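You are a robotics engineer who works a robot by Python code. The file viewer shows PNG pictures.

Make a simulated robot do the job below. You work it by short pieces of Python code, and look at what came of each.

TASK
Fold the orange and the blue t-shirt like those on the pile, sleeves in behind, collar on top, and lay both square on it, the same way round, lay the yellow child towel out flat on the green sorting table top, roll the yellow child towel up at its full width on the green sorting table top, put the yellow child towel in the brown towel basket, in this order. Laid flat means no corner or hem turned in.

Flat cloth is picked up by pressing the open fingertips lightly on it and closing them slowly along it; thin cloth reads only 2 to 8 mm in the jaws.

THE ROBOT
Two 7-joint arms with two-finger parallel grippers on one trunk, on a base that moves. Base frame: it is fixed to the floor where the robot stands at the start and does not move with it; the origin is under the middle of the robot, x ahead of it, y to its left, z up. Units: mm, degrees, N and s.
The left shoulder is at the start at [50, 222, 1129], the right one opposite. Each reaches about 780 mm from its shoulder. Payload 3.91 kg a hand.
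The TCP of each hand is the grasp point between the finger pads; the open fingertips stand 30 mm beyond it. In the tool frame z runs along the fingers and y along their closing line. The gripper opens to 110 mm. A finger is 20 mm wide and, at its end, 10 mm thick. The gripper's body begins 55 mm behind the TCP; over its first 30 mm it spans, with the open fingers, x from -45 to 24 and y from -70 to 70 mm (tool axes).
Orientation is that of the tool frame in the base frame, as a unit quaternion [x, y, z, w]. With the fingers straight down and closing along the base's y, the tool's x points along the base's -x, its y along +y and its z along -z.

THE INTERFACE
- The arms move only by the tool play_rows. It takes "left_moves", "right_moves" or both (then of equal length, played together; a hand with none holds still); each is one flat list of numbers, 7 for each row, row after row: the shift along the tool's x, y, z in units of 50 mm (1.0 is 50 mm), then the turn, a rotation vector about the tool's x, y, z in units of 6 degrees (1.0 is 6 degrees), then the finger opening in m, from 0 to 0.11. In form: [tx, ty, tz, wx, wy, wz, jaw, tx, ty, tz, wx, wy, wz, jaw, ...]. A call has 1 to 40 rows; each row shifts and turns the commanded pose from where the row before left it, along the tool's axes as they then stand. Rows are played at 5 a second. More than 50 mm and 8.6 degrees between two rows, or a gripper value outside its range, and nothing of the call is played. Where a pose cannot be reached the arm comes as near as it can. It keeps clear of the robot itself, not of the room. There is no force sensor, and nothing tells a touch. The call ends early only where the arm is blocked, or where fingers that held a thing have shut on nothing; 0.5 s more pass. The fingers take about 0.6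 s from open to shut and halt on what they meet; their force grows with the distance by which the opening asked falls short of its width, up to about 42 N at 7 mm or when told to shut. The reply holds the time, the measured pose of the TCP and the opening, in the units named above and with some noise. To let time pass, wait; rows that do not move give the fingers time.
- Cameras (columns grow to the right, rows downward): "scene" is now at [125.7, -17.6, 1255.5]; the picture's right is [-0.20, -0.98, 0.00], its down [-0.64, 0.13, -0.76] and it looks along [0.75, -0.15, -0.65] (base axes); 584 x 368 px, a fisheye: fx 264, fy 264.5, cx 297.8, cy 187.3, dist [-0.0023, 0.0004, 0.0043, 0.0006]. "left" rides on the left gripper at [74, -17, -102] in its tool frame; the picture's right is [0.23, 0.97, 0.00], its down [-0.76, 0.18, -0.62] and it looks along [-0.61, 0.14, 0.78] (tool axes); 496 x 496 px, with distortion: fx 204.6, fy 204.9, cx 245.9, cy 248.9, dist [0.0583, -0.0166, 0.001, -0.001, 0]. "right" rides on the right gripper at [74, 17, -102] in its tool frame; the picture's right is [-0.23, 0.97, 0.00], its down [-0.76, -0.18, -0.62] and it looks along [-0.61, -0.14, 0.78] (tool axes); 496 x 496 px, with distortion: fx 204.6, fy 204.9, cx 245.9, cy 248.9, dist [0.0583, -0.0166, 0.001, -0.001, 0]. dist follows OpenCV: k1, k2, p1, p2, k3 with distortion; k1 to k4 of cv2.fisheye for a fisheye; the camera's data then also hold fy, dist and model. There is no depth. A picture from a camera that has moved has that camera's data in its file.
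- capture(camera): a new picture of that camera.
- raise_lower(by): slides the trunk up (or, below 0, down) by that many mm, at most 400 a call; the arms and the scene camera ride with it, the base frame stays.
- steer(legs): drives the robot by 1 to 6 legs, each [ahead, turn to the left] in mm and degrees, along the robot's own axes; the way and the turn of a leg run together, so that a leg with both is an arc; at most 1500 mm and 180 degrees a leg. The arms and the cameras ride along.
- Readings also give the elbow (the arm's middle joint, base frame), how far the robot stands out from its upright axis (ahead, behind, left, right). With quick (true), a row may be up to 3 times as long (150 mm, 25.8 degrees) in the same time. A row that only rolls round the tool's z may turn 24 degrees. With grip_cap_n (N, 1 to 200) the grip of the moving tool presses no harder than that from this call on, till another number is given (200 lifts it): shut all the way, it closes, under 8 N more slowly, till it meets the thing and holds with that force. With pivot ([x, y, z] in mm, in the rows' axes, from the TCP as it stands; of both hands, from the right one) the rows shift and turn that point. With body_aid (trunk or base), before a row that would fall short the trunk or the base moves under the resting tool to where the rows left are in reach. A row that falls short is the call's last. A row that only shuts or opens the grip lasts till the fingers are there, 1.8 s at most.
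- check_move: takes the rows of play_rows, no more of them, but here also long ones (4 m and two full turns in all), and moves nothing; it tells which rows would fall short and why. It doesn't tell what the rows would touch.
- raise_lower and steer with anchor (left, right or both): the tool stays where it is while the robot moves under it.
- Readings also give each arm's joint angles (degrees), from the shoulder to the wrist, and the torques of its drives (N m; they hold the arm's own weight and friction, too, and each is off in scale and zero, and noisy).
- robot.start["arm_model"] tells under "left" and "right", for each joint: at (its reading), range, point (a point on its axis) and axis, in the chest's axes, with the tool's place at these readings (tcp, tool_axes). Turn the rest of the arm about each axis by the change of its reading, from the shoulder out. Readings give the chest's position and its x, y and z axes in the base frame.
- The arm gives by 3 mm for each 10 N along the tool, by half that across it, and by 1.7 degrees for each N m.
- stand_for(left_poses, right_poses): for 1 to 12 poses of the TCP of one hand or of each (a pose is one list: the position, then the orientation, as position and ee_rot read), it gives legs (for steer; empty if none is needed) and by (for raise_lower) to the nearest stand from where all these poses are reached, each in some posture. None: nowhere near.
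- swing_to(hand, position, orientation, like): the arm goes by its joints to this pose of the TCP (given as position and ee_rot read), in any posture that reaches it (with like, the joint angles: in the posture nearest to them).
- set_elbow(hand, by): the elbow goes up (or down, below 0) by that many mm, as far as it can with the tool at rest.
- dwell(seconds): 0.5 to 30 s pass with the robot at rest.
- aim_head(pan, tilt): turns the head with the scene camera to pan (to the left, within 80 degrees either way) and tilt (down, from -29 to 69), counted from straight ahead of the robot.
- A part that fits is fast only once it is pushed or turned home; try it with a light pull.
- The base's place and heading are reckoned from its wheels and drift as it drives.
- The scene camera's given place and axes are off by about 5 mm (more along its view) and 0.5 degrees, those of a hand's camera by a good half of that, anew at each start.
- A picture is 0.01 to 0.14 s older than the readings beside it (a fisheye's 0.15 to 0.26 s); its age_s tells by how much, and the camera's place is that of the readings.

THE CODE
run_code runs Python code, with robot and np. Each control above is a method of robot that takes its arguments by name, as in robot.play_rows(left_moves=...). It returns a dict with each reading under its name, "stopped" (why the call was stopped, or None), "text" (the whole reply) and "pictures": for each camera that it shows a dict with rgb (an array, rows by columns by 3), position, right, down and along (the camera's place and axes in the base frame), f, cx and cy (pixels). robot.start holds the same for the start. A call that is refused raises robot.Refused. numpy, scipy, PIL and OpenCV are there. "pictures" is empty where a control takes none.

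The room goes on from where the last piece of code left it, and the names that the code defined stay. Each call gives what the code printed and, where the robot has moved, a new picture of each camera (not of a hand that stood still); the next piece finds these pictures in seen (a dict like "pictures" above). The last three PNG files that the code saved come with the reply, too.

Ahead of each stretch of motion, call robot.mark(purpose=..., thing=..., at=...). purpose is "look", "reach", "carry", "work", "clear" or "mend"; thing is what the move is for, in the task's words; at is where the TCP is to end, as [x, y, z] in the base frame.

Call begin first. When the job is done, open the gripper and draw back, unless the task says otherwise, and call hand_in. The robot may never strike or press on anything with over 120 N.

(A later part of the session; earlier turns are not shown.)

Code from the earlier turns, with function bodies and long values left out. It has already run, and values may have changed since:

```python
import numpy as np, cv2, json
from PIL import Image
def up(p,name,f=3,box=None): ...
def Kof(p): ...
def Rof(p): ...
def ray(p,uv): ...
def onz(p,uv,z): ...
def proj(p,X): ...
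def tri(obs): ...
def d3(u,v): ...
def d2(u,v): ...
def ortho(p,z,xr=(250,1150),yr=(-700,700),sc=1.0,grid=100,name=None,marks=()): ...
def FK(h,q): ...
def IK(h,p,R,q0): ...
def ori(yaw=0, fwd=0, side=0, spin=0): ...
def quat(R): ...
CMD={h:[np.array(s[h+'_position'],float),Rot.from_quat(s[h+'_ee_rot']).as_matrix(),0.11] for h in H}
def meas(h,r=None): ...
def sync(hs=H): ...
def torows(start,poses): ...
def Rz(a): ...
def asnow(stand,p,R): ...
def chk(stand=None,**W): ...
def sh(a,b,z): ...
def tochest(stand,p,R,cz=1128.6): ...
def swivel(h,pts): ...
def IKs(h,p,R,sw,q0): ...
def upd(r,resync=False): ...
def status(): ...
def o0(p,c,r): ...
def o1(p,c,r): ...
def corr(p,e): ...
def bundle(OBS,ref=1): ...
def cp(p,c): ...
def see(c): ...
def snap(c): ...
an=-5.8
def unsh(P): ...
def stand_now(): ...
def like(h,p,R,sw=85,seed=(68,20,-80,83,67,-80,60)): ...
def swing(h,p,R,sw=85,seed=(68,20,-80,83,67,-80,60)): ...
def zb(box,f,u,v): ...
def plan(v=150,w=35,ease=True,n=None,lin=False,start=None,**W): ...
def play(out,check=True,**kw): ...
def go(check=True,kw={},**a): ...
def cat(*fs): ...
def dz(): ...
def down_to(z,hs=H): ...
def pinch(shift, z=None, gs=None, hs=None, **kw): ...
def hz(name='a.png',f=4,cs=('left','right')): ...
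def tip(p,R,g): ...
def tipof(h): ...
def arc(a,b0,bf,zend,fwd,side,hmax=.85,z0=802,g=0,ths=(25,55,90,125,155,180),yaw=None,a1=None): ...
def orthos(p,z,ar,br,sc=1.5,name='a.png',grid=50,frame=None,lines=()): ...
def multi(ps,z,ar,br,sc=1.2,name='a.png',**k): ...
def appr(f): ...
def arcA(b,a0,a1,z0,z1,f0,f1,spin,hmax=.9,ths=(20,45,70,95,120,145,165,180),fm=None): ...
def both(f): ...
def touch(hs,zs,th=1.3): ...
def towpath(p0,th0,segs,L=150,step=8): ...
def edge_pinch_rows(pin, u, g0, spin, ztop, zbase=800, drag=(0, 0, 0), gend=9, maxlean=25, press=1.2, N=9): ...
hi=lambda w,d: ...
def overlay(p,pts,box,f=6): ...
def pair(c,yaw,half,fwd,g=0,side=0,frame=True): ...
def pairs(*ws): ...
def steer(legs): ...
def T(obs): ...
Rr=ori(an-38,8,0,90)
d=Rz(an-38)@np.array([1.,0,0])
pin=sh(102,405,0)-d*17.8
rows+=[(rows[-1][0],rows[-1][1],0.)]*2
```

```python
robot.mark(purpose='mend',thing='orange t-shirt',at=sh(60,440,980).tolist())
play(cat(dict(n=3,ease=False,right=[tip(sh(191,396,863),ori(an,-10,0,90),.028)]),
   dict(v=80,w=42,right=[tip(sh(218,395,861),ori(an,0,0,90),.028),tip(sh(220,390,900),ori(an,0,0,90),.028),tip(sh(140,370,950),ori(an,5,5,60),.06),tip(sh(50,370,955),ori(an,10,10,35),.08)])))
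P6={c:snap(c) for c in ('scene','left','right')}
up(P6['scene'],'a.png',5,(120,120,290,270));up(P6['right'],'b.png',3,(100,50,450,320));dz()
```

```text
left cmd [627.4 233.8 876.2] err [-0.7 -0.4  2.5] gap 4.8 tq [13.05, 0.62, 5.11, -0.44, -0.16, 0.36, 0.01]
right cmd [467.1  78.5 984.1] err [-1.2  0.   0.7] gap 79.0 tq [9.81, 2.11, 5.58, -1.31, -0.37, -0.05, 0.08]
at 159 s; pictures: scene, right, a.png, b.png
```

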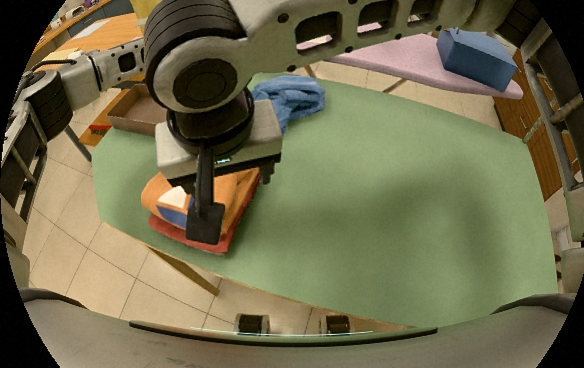

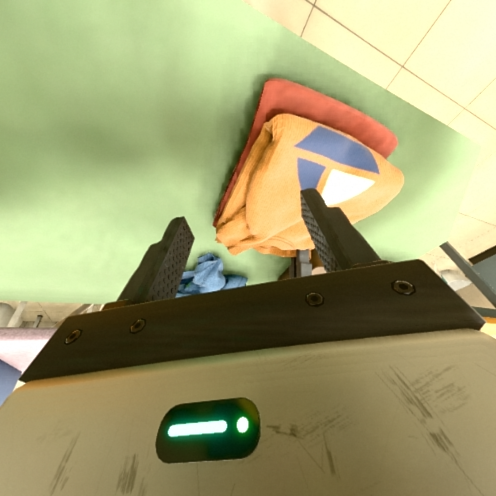

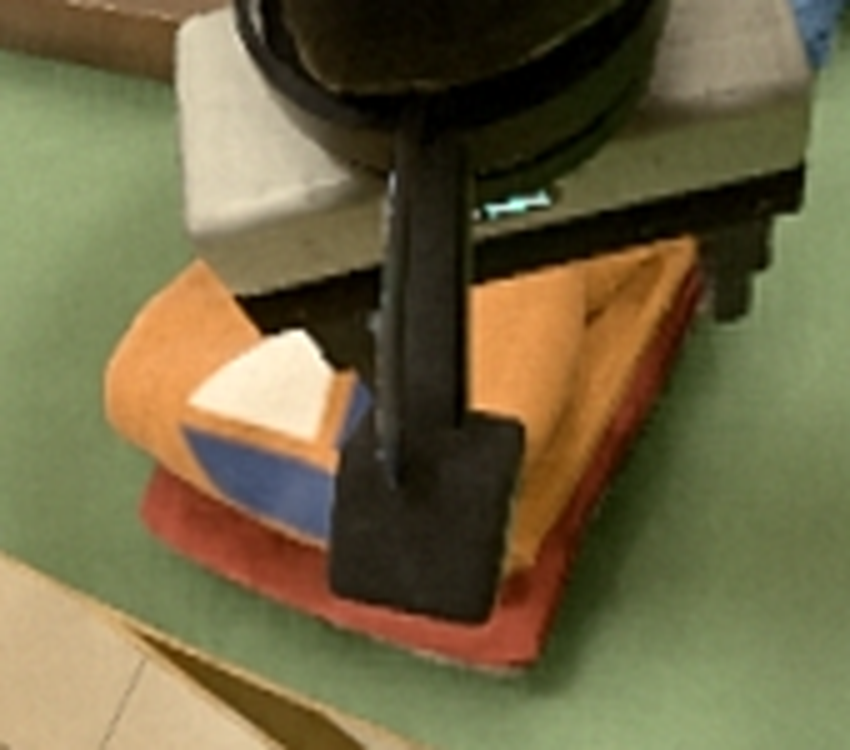

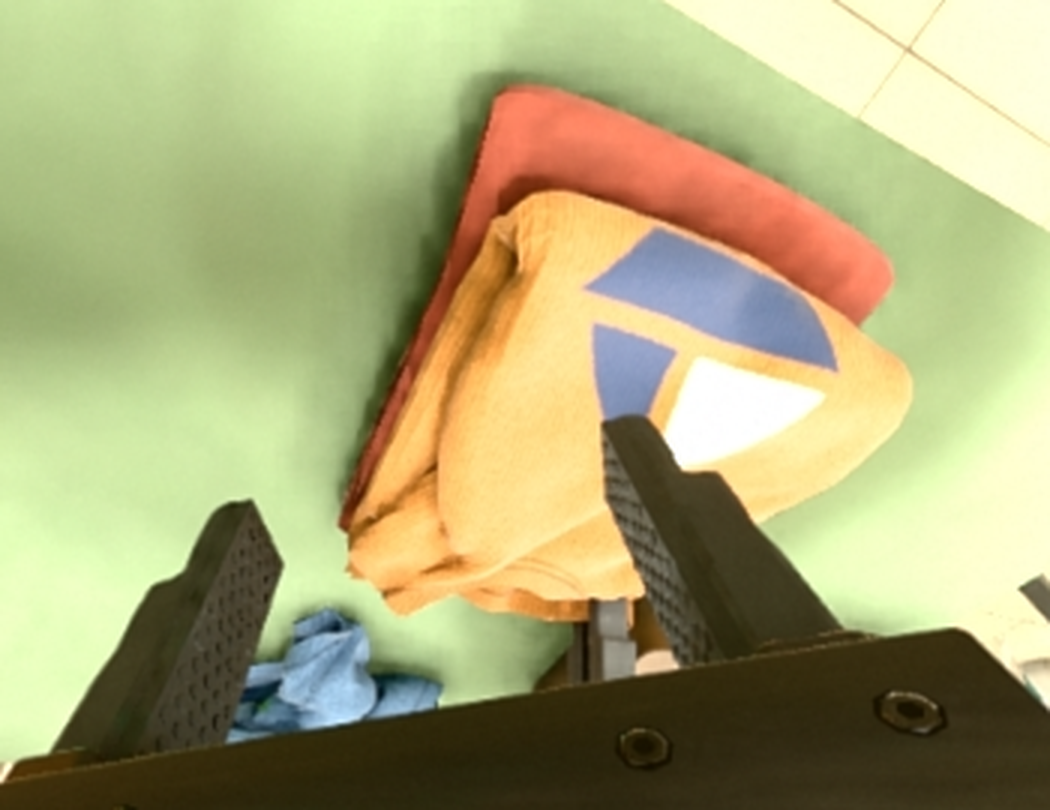

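```python
up(P6['left'],'a.png',3,(0,40,330,320))
print('sail BL',T([(P6['scene'],zb((120,120),5,187,404)),(P6['right'],zb((100,50),3,826,396))]))
print('hull L',T([(P6['scene'],zb((120,120),5,180,425)),(P6['right'],zb((100,50),3,839,371))]))
print('sail BR',T([(P6['scene'],zb((120,120),5,318,441)),(P6['right'],zb((100,50),3,697,356))]))
```

```text
sail BL (array([ 20.6, 522.4, 882.4]), [0.2, 0.2])
hull L (array([ 13.7, 524.2, 877.2]), [0.8, 0.8])
sail BR (array([ 26.2, 471.7, 873.8]), [0.9, 0.9])
at 159 s; pictures: a.png
```

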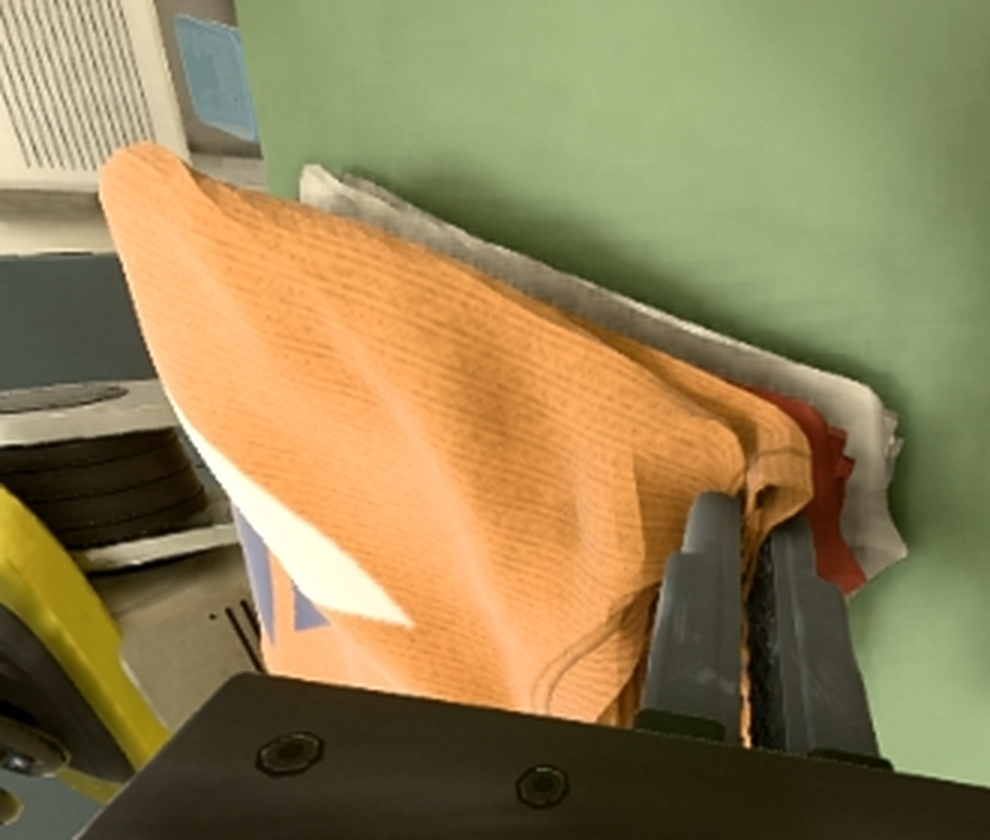

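```python
robot.mark(purpose='mend',thing='orange t-shirt',at=sh(25,471,887).tolist())
Rp=ori(an,8,0,0)
go(v=90,w=42,right=[tip(sh(85,455,930),ori(an,8,0,8),.105),tip(sh(88,471,885),Rp,.105),tip(sh(70,471,864),Rp,.105),tip(sh(30,471,858),Rp,.105)])
dz();up(snap('scene'),'a.png',5,(120,120,290,270));up(snap('left'),'b.png',3,(0,40,330,320))
```

```text
left cmd [627.4 233.8 876.2] err [-0.8 -0.5  2.5] gap 4.8 tq [12.95, 0.37, 5.23, -0.52, -0.19, 0.43, 0.0]
right cmd [459.  186.  887.7] err [-0.1  0.1  1. ] gap 104.9 tq [8.71, 0.95, 5.54, -0.57, 0.29, 0.0, -0.1]
at 163 s; pictures: scene, right, a.png, b.png
```

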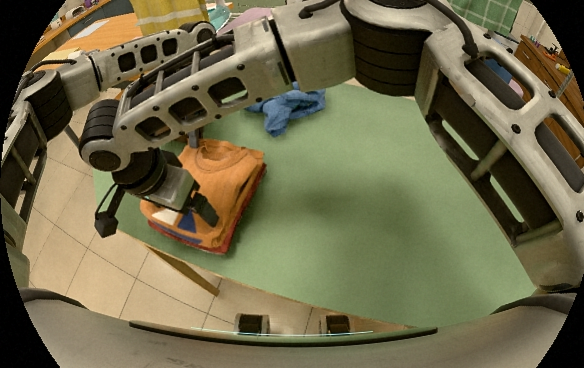

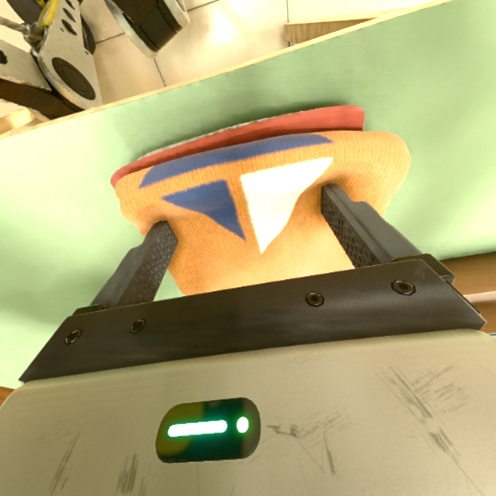

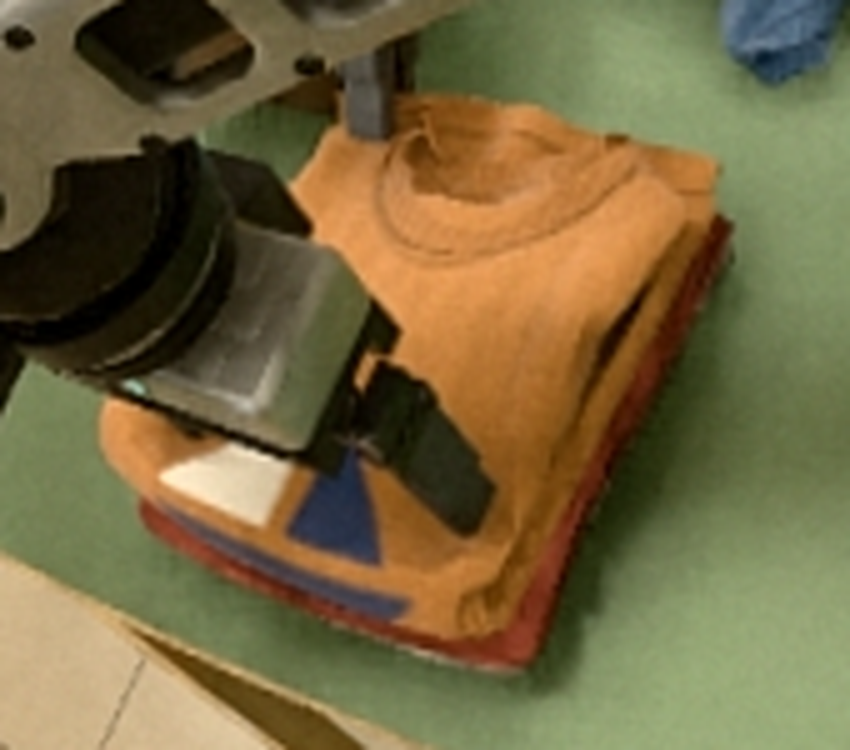

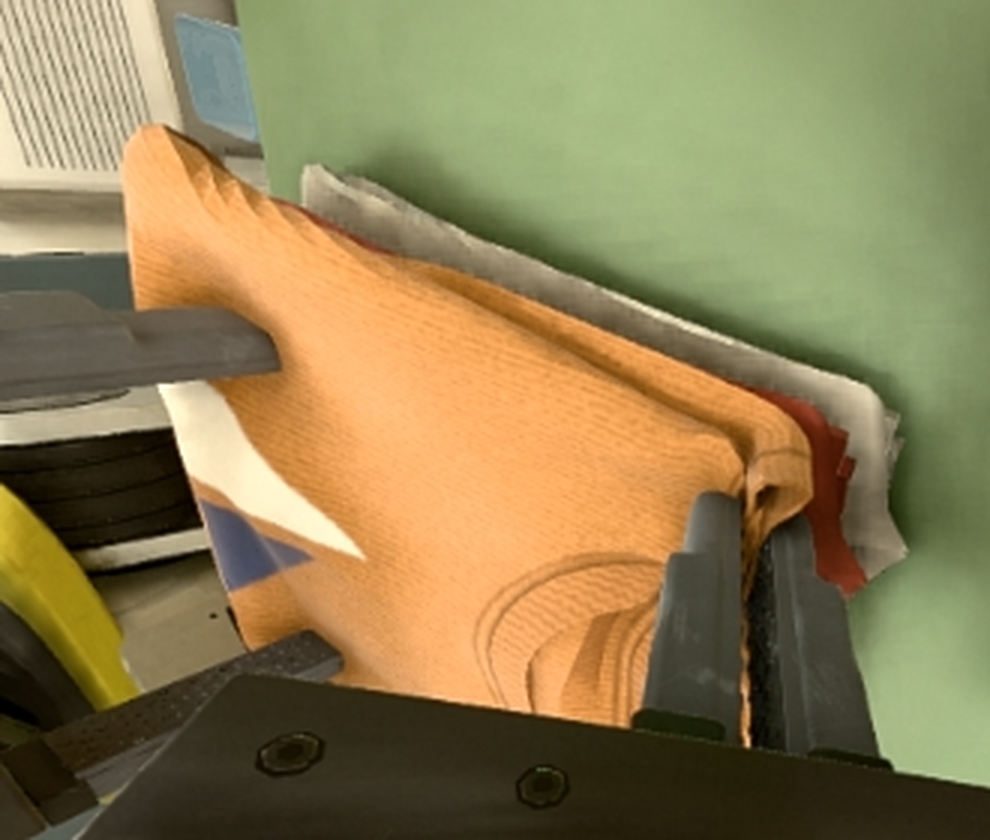

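```python
robot.mark(purpose='clear',thing='orange t-shirt',at=sh(230,560,950).tolist())
l0=unsh(tipof('left'))
play(cat(dict(n=3,ease=False,left=[tip(sh(l0[0]+13,l0[1],858),ori(an,-15,0,-90),.028)]),
   dict(v=70,left=[tip(sh(218,l0[1],857),ori(an,0,0,-90),.028),tip(sh(222,l0[1],890),ori(an,0,0,-90),.028)])))
go(v=150,w=42,left=[tip(sh(215,560,930),ori(an,0,0,-90),.04),tip(sh(200,600,960),ori(an,0,0,-90),.04)],right=[tip(sh(30,468,915),Rp,.10),tip(sh(90,300,935),ori(an,5,0,60),.05)])
P7={c:snap(c) for c in ('scene','left','right')}
up(P7['scene'],'a.png',5,(120,120,290,270));multi([P7['scene'],P7['left'],P7['right']],856,(-70,240),(340,620),1.8,'b.png')
```

```text
at 168 s; pictures: scene, right, left, a.png, b.png
```

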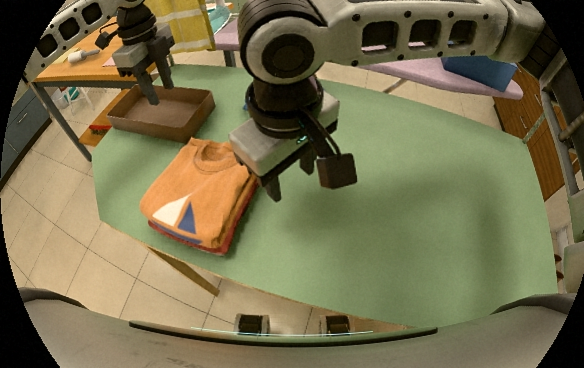

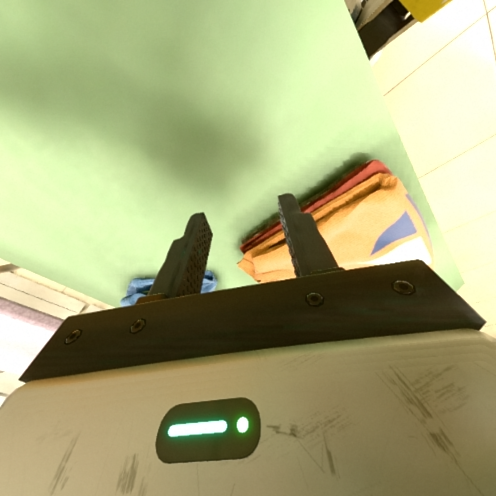

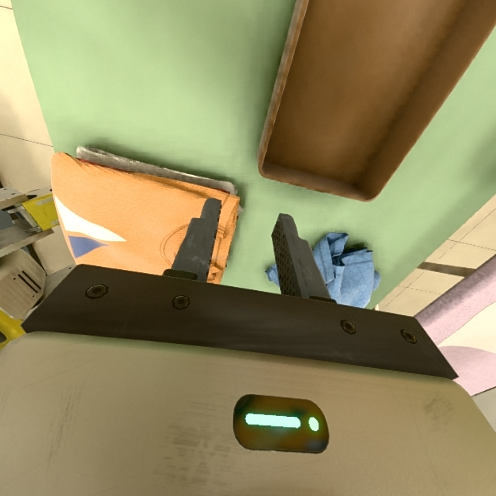

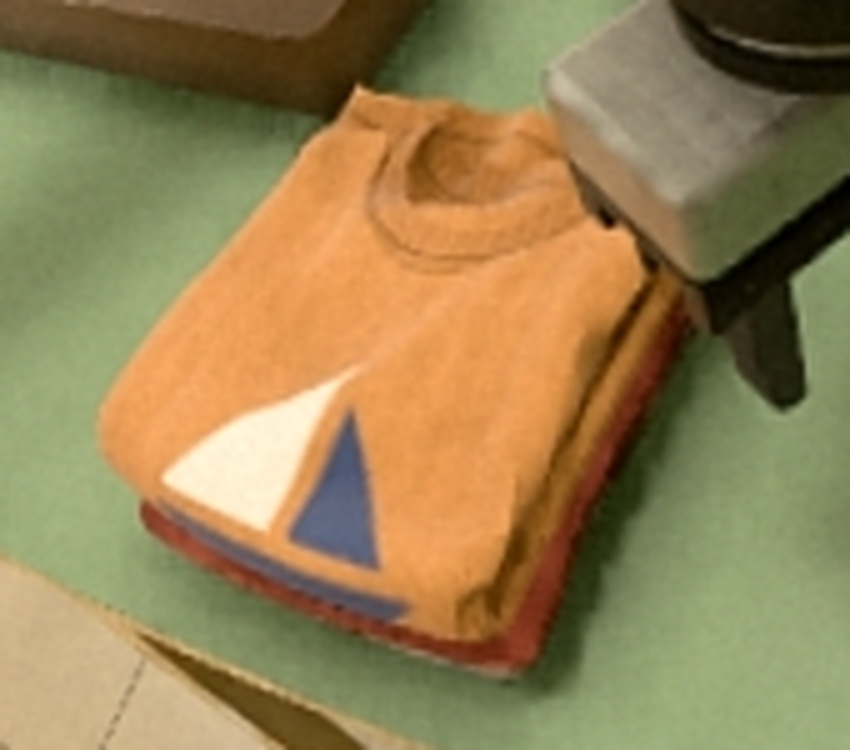

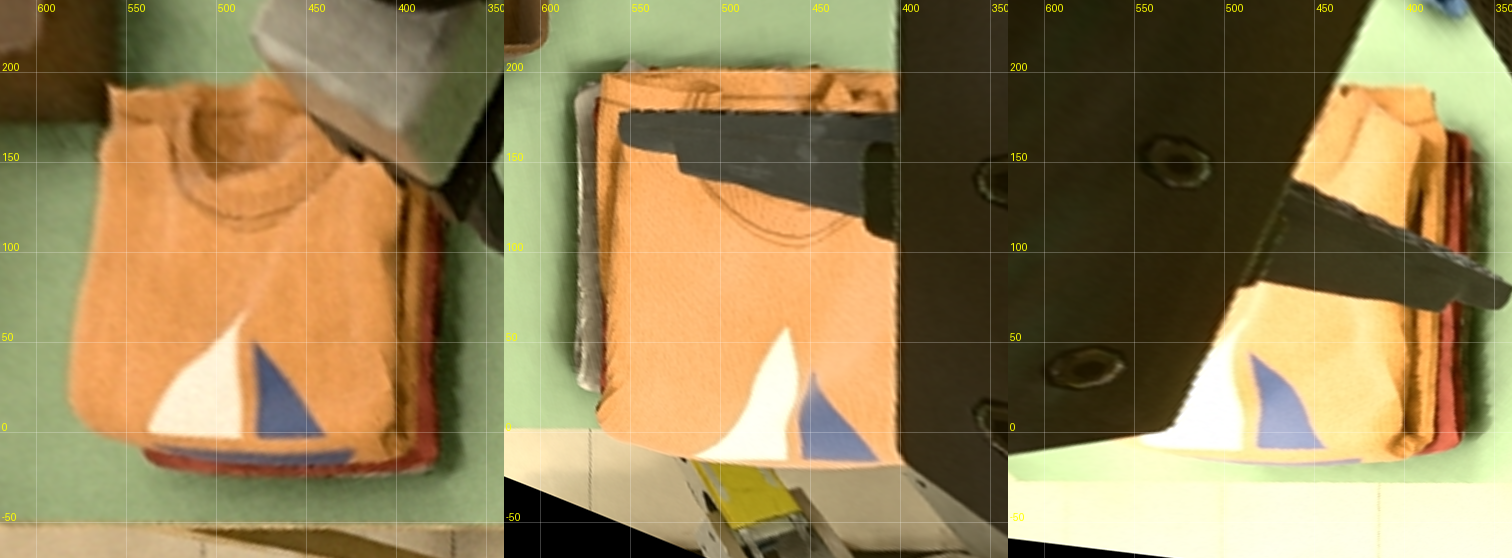

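```python
robot.mark(purpose='reach',thing='blue t-shirt',at=sh(300,390,975).tolist())
go(v=200,w=42,right=[tip(sh(200,330,955),ori(an,10,0,30),.06),tip(sh(325,385,945),ori(an,12,0,0),.08)])
P8={c:snap(c) for c in ('scene','left','right')}
def rot180(p,name,f,box): 
    im=p['rgb'][box[1]:box[3],box[0]:box[2]];Image.fromarray(im[::-1,::-1].copy()).resize((im.shape[1]*f,im.shape[0]*f),Image.BICUBIC).save(name)
up(P8['right'],'a.png',5,(140,120,380,310));up(P8['left'],'b.png',7,(255,210,400,320));up(P8['scene'],'c.png',5,(120,60,340,270))
```

```text
at 170 s; pictures: scene, right, a.png, b.png, c.png
```

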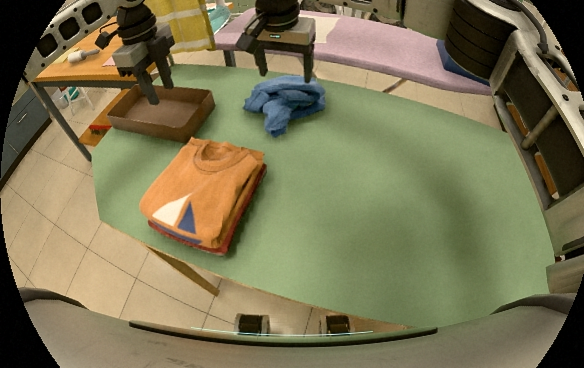

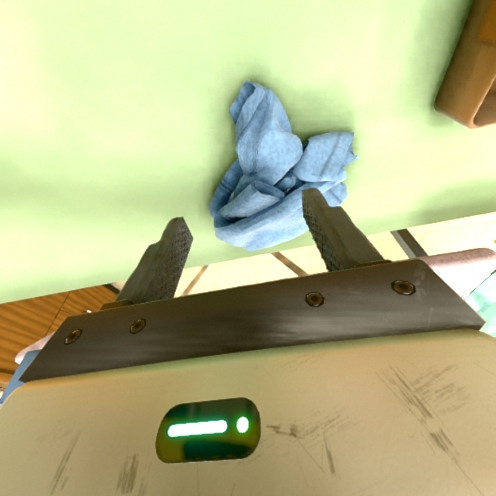

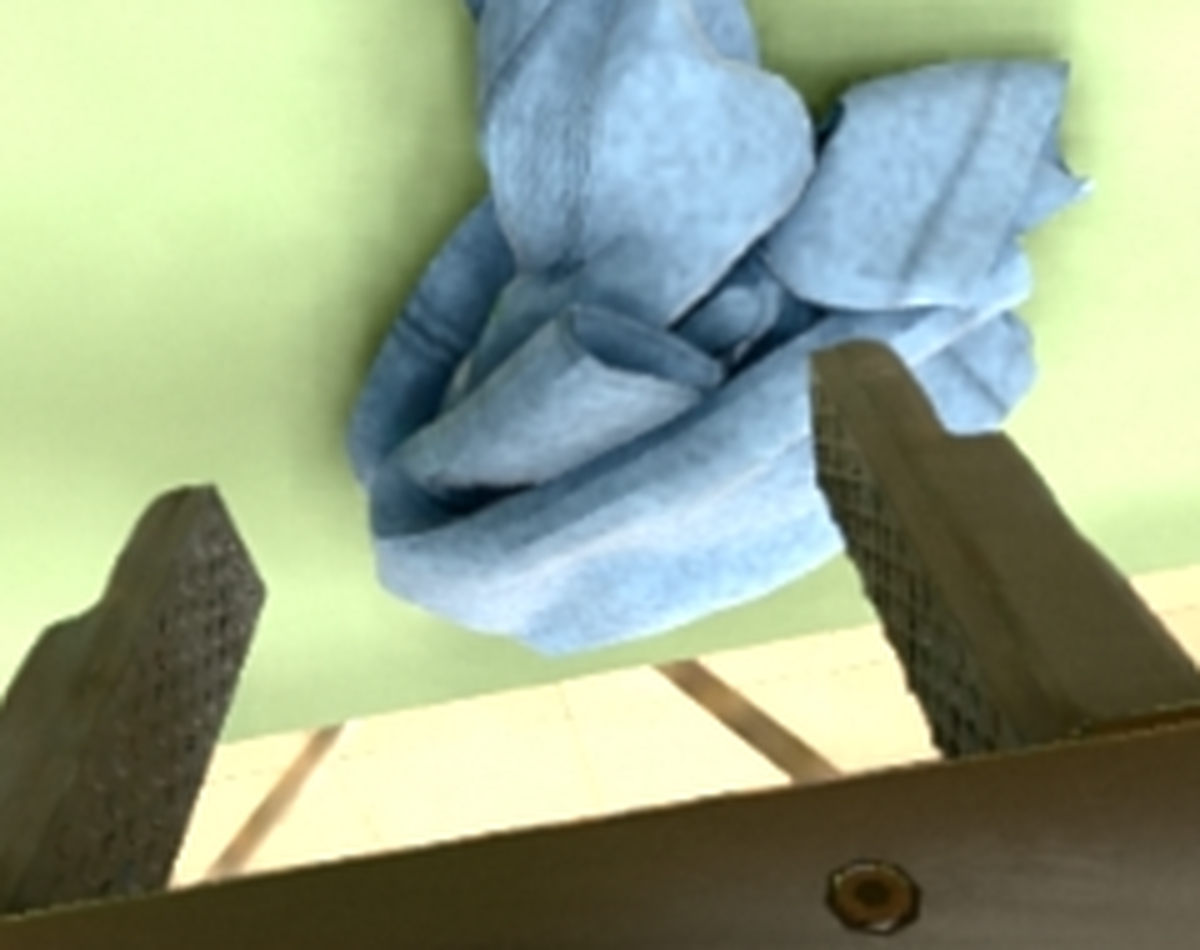

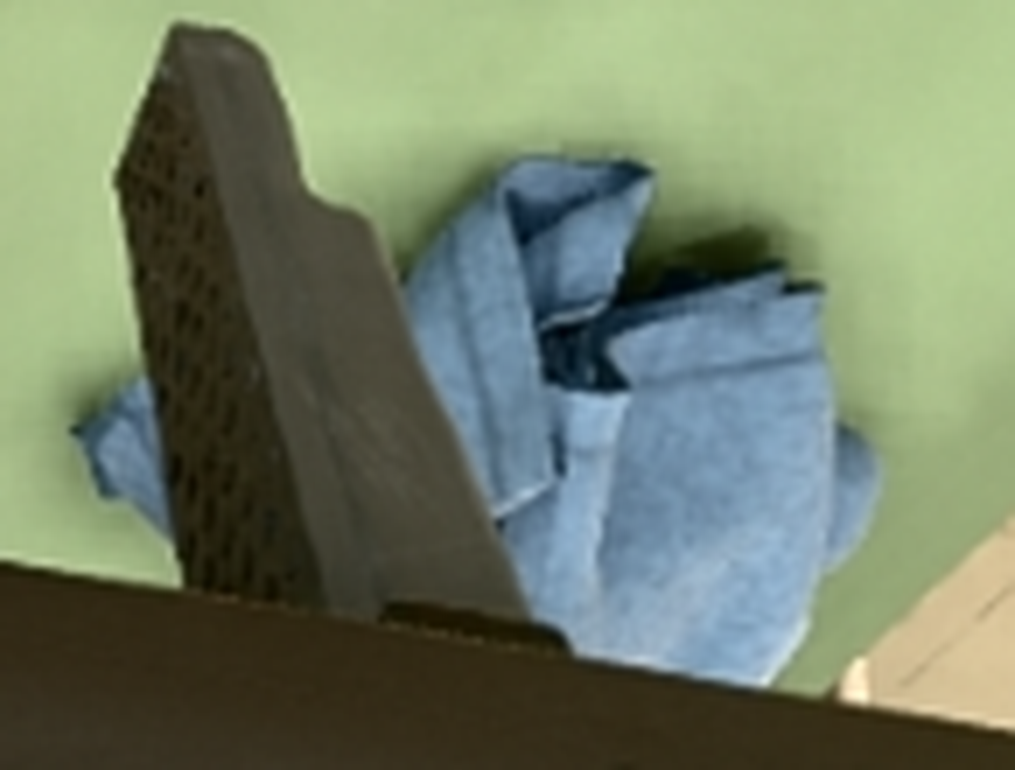

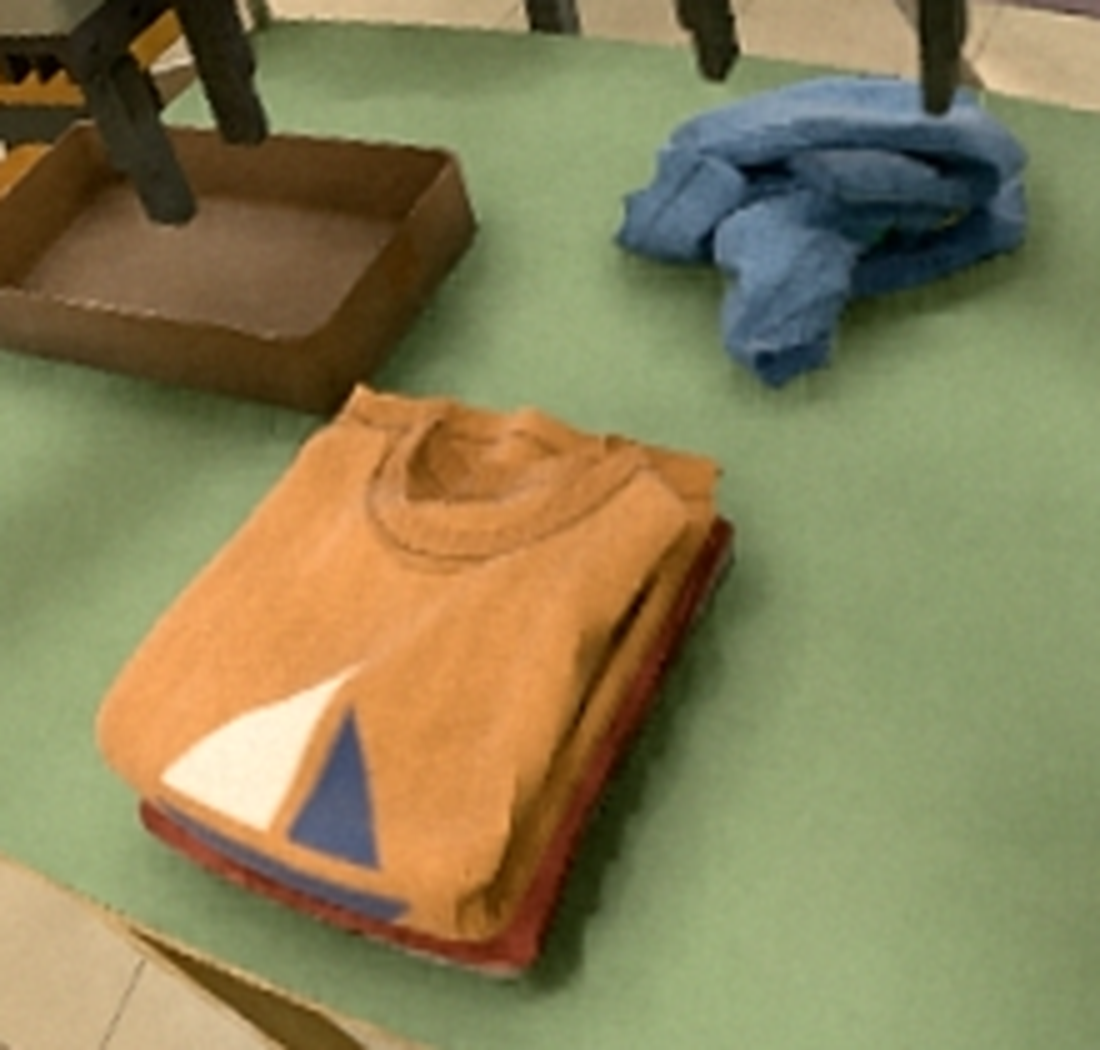

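```python
up(P8['right'],'a.png',8,(205,70,325,200))
multi([P8['scene'],P8['right']],815,(270,560),(300,540),2.6,'b.png',grid=25)
```

```text
at 170 s; pictures: a.png, b.png
```

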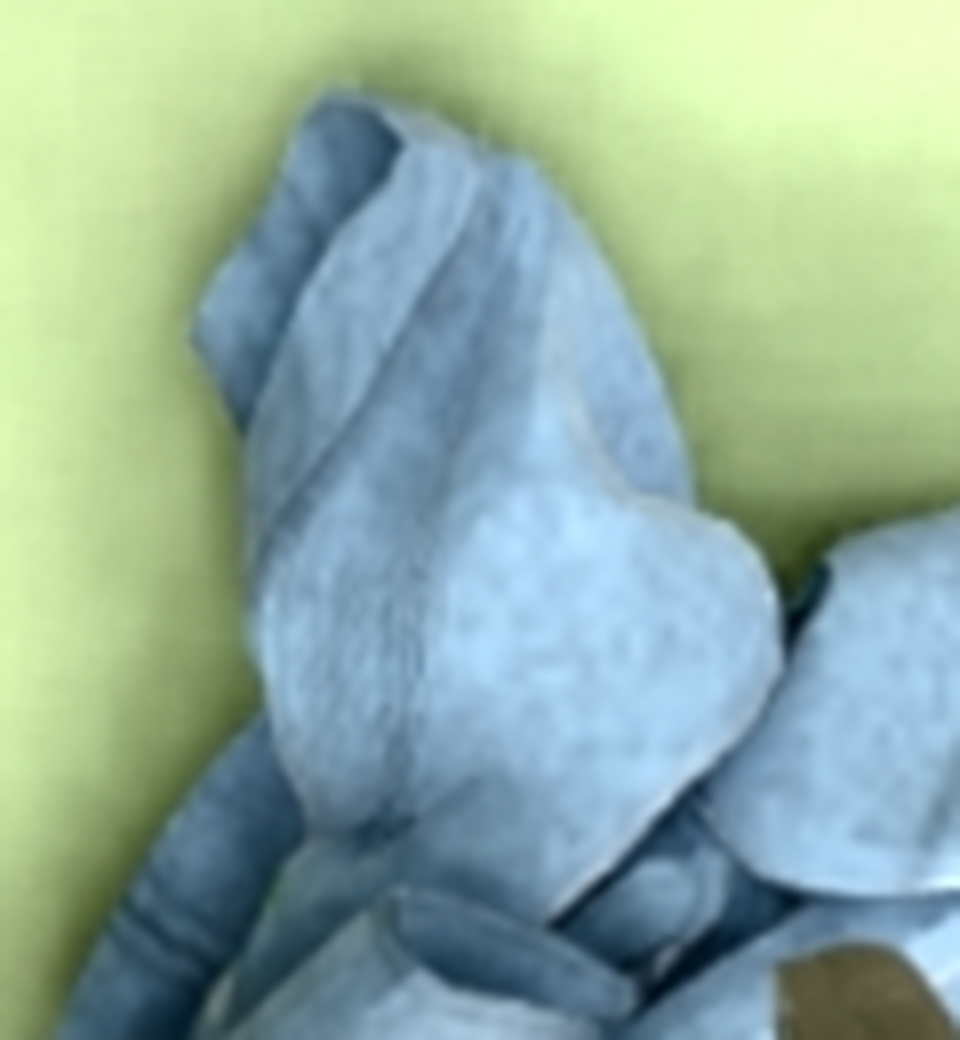

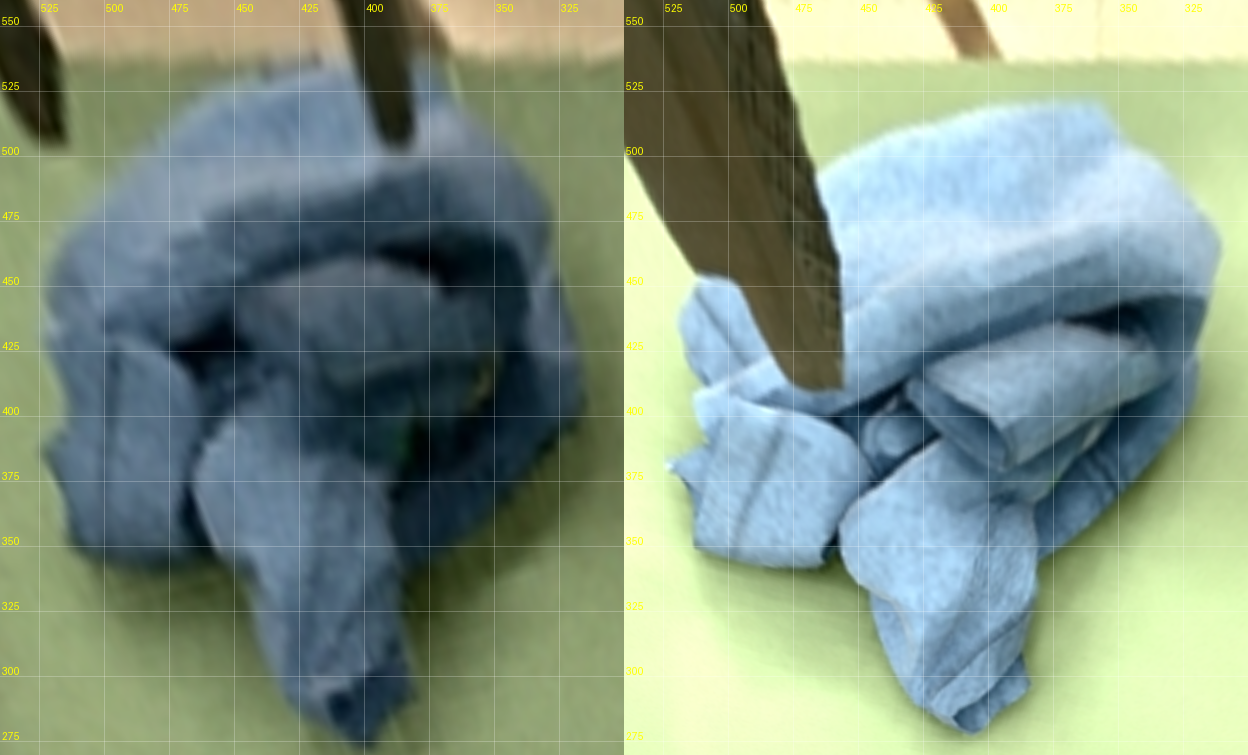

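```python
robot.mark(purpose='reach',thing='blue t-shirt',at=sh(298,407,835).tolist())
go(v=120,right=[tip(sh(305,407,862),ori(an,6,0,0),.075)])
P9=snap('right');up(P9,'a.png',5,(150,110,390,300))
```

```text
at 172 s; pictures: scene, right, a.png
```

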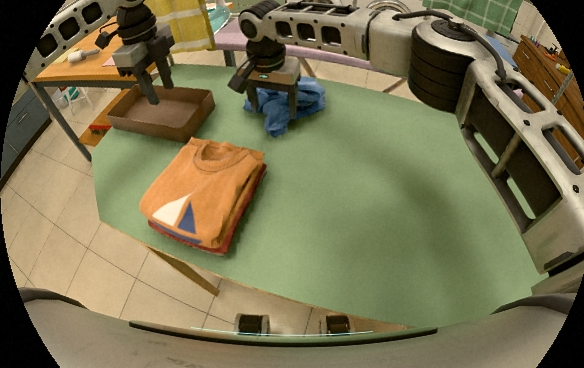

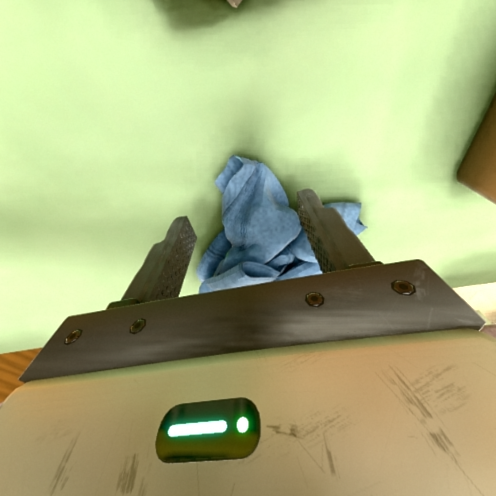

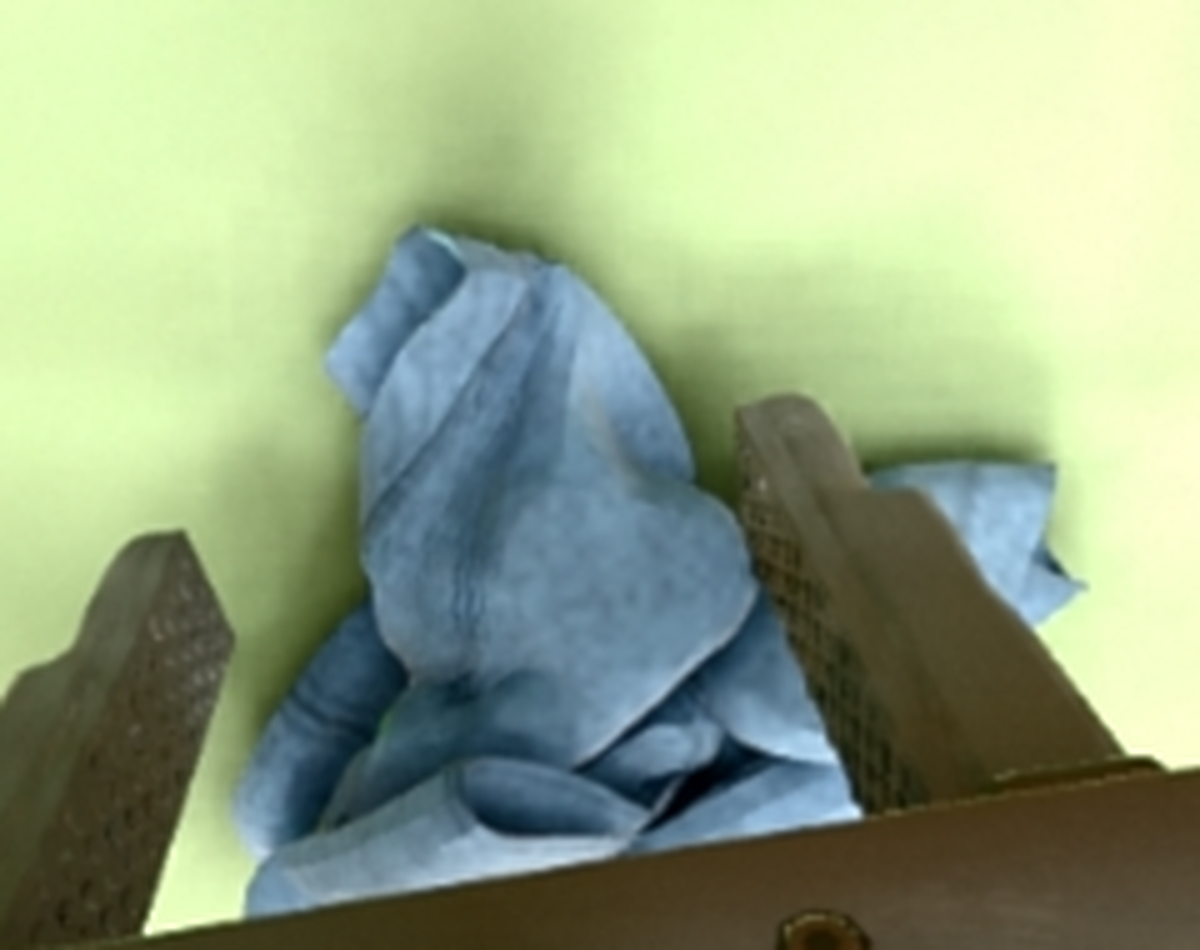

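```python
go(v=70,right=[tip(sh(302,405,802.5),ori(an,6,0,0),.07)])
robot.mark(purpose='work',thing='blue t-shirt',at=sh(290,230,1400).tolist())
p,R,_=CMD['right'];play({'right':[(p,R,g) for g in (.056,.042,.028,.014,0,0)]},check=False);dz()
go(v=220,w=40,right=[tip(sh(312,400,900),ori(an,12,0,0),0),tip(sh(335,340,1080),ori(an+4,30,0,0),0),tip(sh(320,280,1270),ori(an+10,55,0,0),0),tip(sh(270,270,1400),ori(an+16,75,0,0),0)],
   left=[tip(sh(190,610,975),ori(an,5,0,-80),.04),tip(sh(170,620,1000),ori(an+5,15,0,-60),.04),tip(sh(150,620,1040),ori(an+10,30,0,-40),.05),tip(sh(140,610,1080),ori(an+10,45,0,-20),.05)])
status()
```

```text
left cmd [645.3 296.7 990. ] err [-0.3 -0.1  0.3] gap 39.8 tq [13.13, -0.87, 7.39, -0.58, -0.07, -0.06, 0.02]
right cmd [724.   92.7 832.3] err [-0.5  0.5  1.4] gap 5.0 tq [14.19, -0.9, 3.99, -0.69, -0.07, -0.01, 0.03]
left [565.4, 310.9, 1102.2] cmd [ 565.5  311.2 1101.2] gap 49.9 q [107.7, 79.5, -83.6, 130.4, 75.7, -74.3, 27.5] elb [217.0, 475.0, 1152.0] tq [6.86, -3.04, 6.26, -2.15, -0.43, 0.35, 0.05]
right [651.5, -44.1, 1408.7] cmd [ 653.1  -43.8 1407.8] gap 4.8 q [145.6, 27.0, -88.7, 96.3, 71.7, -84.9, 70.1] elb [457.0, -345.0, 1354.0] tq [8.14, -0.14, 4.45, -4.29, -0.94, 0.27, 0.08]
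t 184.1 base [193.9, -51.0, 10.6] chest [193.3, -49.1, 1128.0] head [-0.1, 56.0]
at 184 s; pictures: scene, right, left
```

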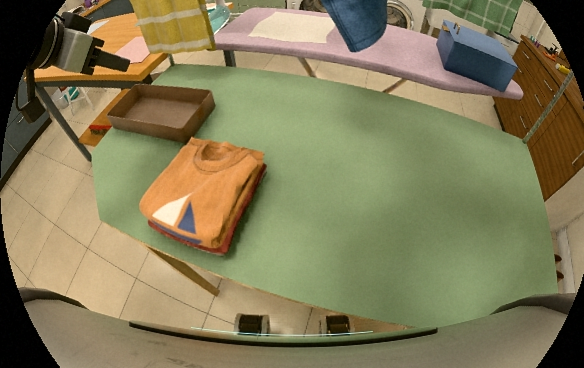

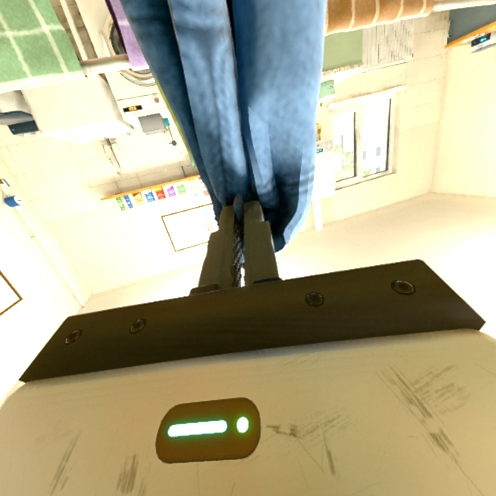

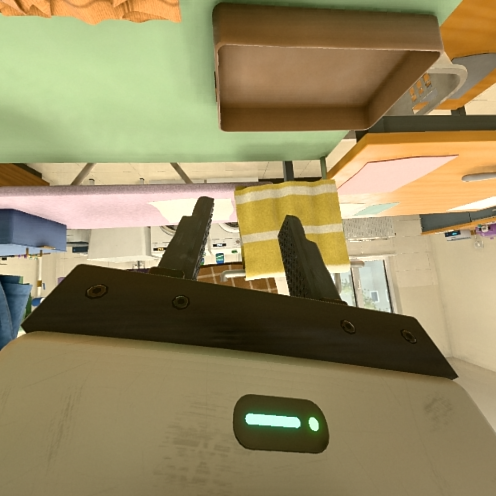

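```python
PT={'left':see('left'),'scene':see('scene')}
robot.mark(purpose='carry',thing='blue t-shirt',at=[620,-210,1408])
steer([[0,-20]])
robot.mark(purpose='look',thing='blue t-shirt',at=CMD['right'][0].tolist())
upd(robot.aim_head(pan=0,tilt=14));status()
PB=snap('scene');up(PB,'a.png',4,(200,0,440,280))
```

```text
['robot x, y, heading: [194.6, -50.0, -9.5]']
left [666.5, 160.6, 1101.5] cmd [ 666.3  161.1 1101.5] gap 49.9 q [107.6, 79.6, -83.6, 130.5, 75.7, -74.3, 27.3] elb [396.0, 435.0, 1152.0] tq [7.28, -2.91, 6.69, -1.83, -0.36, 0.45, 0.02]
right [625.2, -203.4, 1408.0] cmd [ 625.1 -202.8 1408. ] gap 4.6 q [145.4, 27.2, -88.7, 96.4, 71.6, -84.8, 70.0] elb [338.0, -419.0, 1354.0] tq [7.8, 0.37, 4.19, -4.28, -1.03, 0.3, 0.02]
t 187.2 base [194.6, -50.0, -9.5] chest [193.2, -49.1, 1128.0] head [-0.1, 14.0]
at 187 s; pictures: scene, right, left, a.png
```

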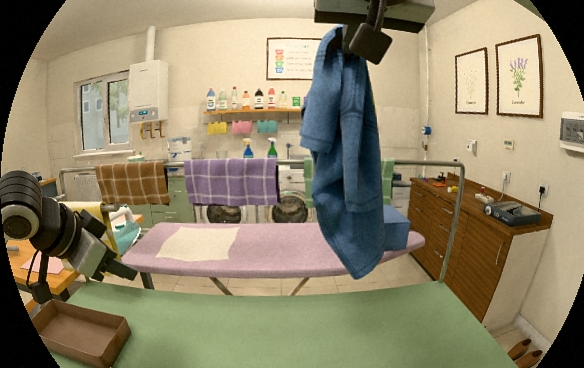

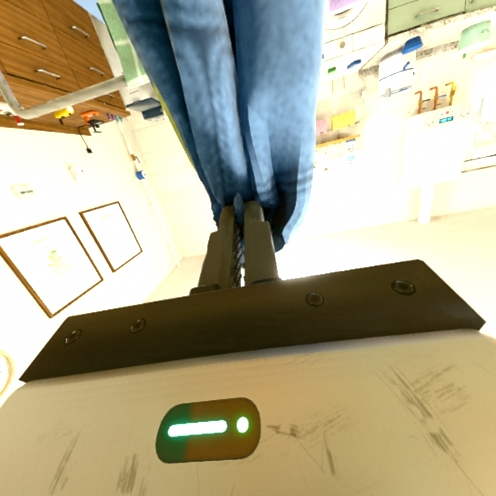

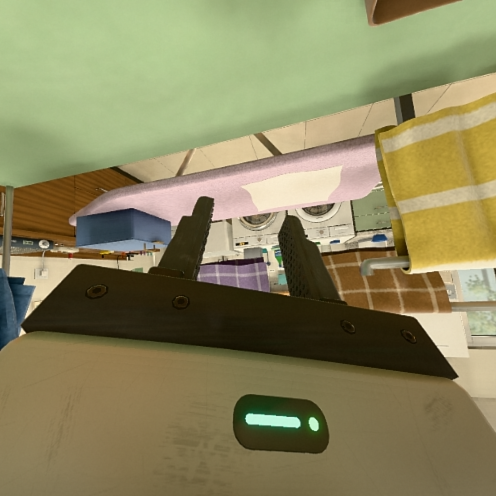

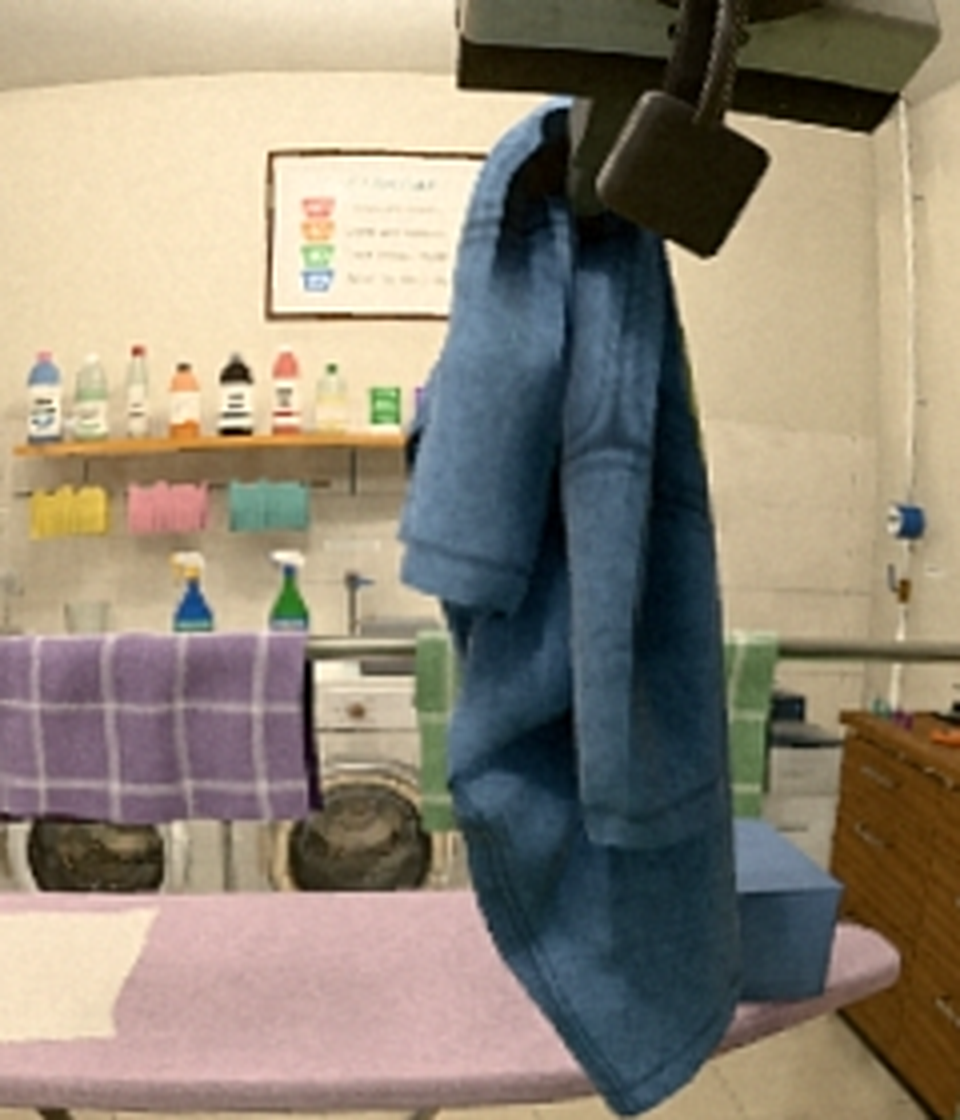

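```python
def rb(x,y,z):
    st,_=stand_now();return np.array([st[0],st[1],0])+Rz(st[2])@np.array([x,y,z],float)
def unrb(P):
    st,_=stand_now();return Rz(-st[2])@(np.array(P,float)-[st[0],st[1],0])
def hd(): return stand_now()[0][2]
robot.mark(purpose='reach',thing='blue t-shirt',at=rb(390,70,1140).tolist())
go(v=180,w=40,right=[tip(rb(475,-55,1340),ori(hd(),50,0,-20),0),tip(rb(480,-40,1270),ori(hd(),25,0,-45),0)],
   left=[tip(rb(400,190,1110),ori(hd()-20,70,0,0),.05),tip(rb(365,85,1150),ori(hd()-45,85,0,0),.06)])
robot.mark(purpose='look',thing='blue t-shirt',at=CMD['left'][0].tolist())
upd(robot.aim_head(pan=0,tilt=30))
robot.dwell(seconds=0.8)
PB={c:snap(c) for c in ('scene','left','right')};up(PB['scene'],'a.png',4,(200,20,420,300));rot180(PB['left'],'b.png',3,(80,0,420,330))
```

```text
Traceback (most recent call last):
  File "code65", line 8, in <module>
    go(v=180,w=40,right=[tip(rb(475,-55,1340),ori(hd(),50,0,-20),0),tip(rb(480,-40,1270),ori(hd(),25,0,-45),0)],
    ~~^^^^^^^^^^^^^^^^^^^^^^^^^^^^^^^^^^^^^^^^^^^^^^^^^^^^^^^^^^^^^^^^^^^^^^^^^^^^^^^^^^^^^^^^^^^^^^^^^^^^^^^^^^
  File "code14", line 40, in go
    def go(check=True,kw={},**a): return play(plan(**a),check,**kw)
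                                         ~~~~^^^^^^^^^^^^^^^^^^^^^^
  File "code14", line 34, in play
    if 'every row is in reach' not in t: raise RuntimeError('NOT PLAYED: '+t)
                                         ^^^^^^^^^^^^^^^^^^^^^^^^^^^^^^^^^^^^
RuntimeError: NOT PLAYED: left hand would fall short: row 3, 4, 5, 6, 7 (row 3: joint 4 at its end (1 is at the shoulder); short by 4.0 mm and 1.0 degrees; the last pose is in reach with the trunk moved by -150.0 mm; with body_aid the robot looks for a place from which the rows are in reach)
at 187 s; pictures: scene
```

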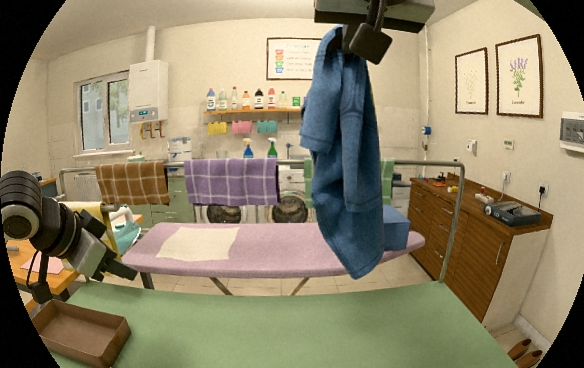

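```python
robot.mark(purpose='reach',thing='blue t-shirt',at=rb(415,85,1140).tolist())
go(v=180,w=40,right=[tip(rb(490,-60,1340),ori(hd(),55,0,-22),0),tip(rb(500,-50,1270),ori(hd(),32,0,-50),0)],
   left=[tip(rb(460,190,1110),ori(hd()-25,65,0,0),.05),tip(rb(425,75,1150),ori(hd()-58,85,0,0),.06)])
robot.mark(purpose='look',thing='blue t-shirt',at=CMD['left'][0].tolist())
upd(robot.aim_head(pan=0,tilt=30))
PB={c:snap(c) for c in ('scene','left','right')};up(PB['scene'],'a.png',4,(200,20,420,300));rot180(PB['left'],'b.png',3,(80,0,420,330))
```

```text
at 191 s; pictures: scene, right, left, a.png, b.png
```

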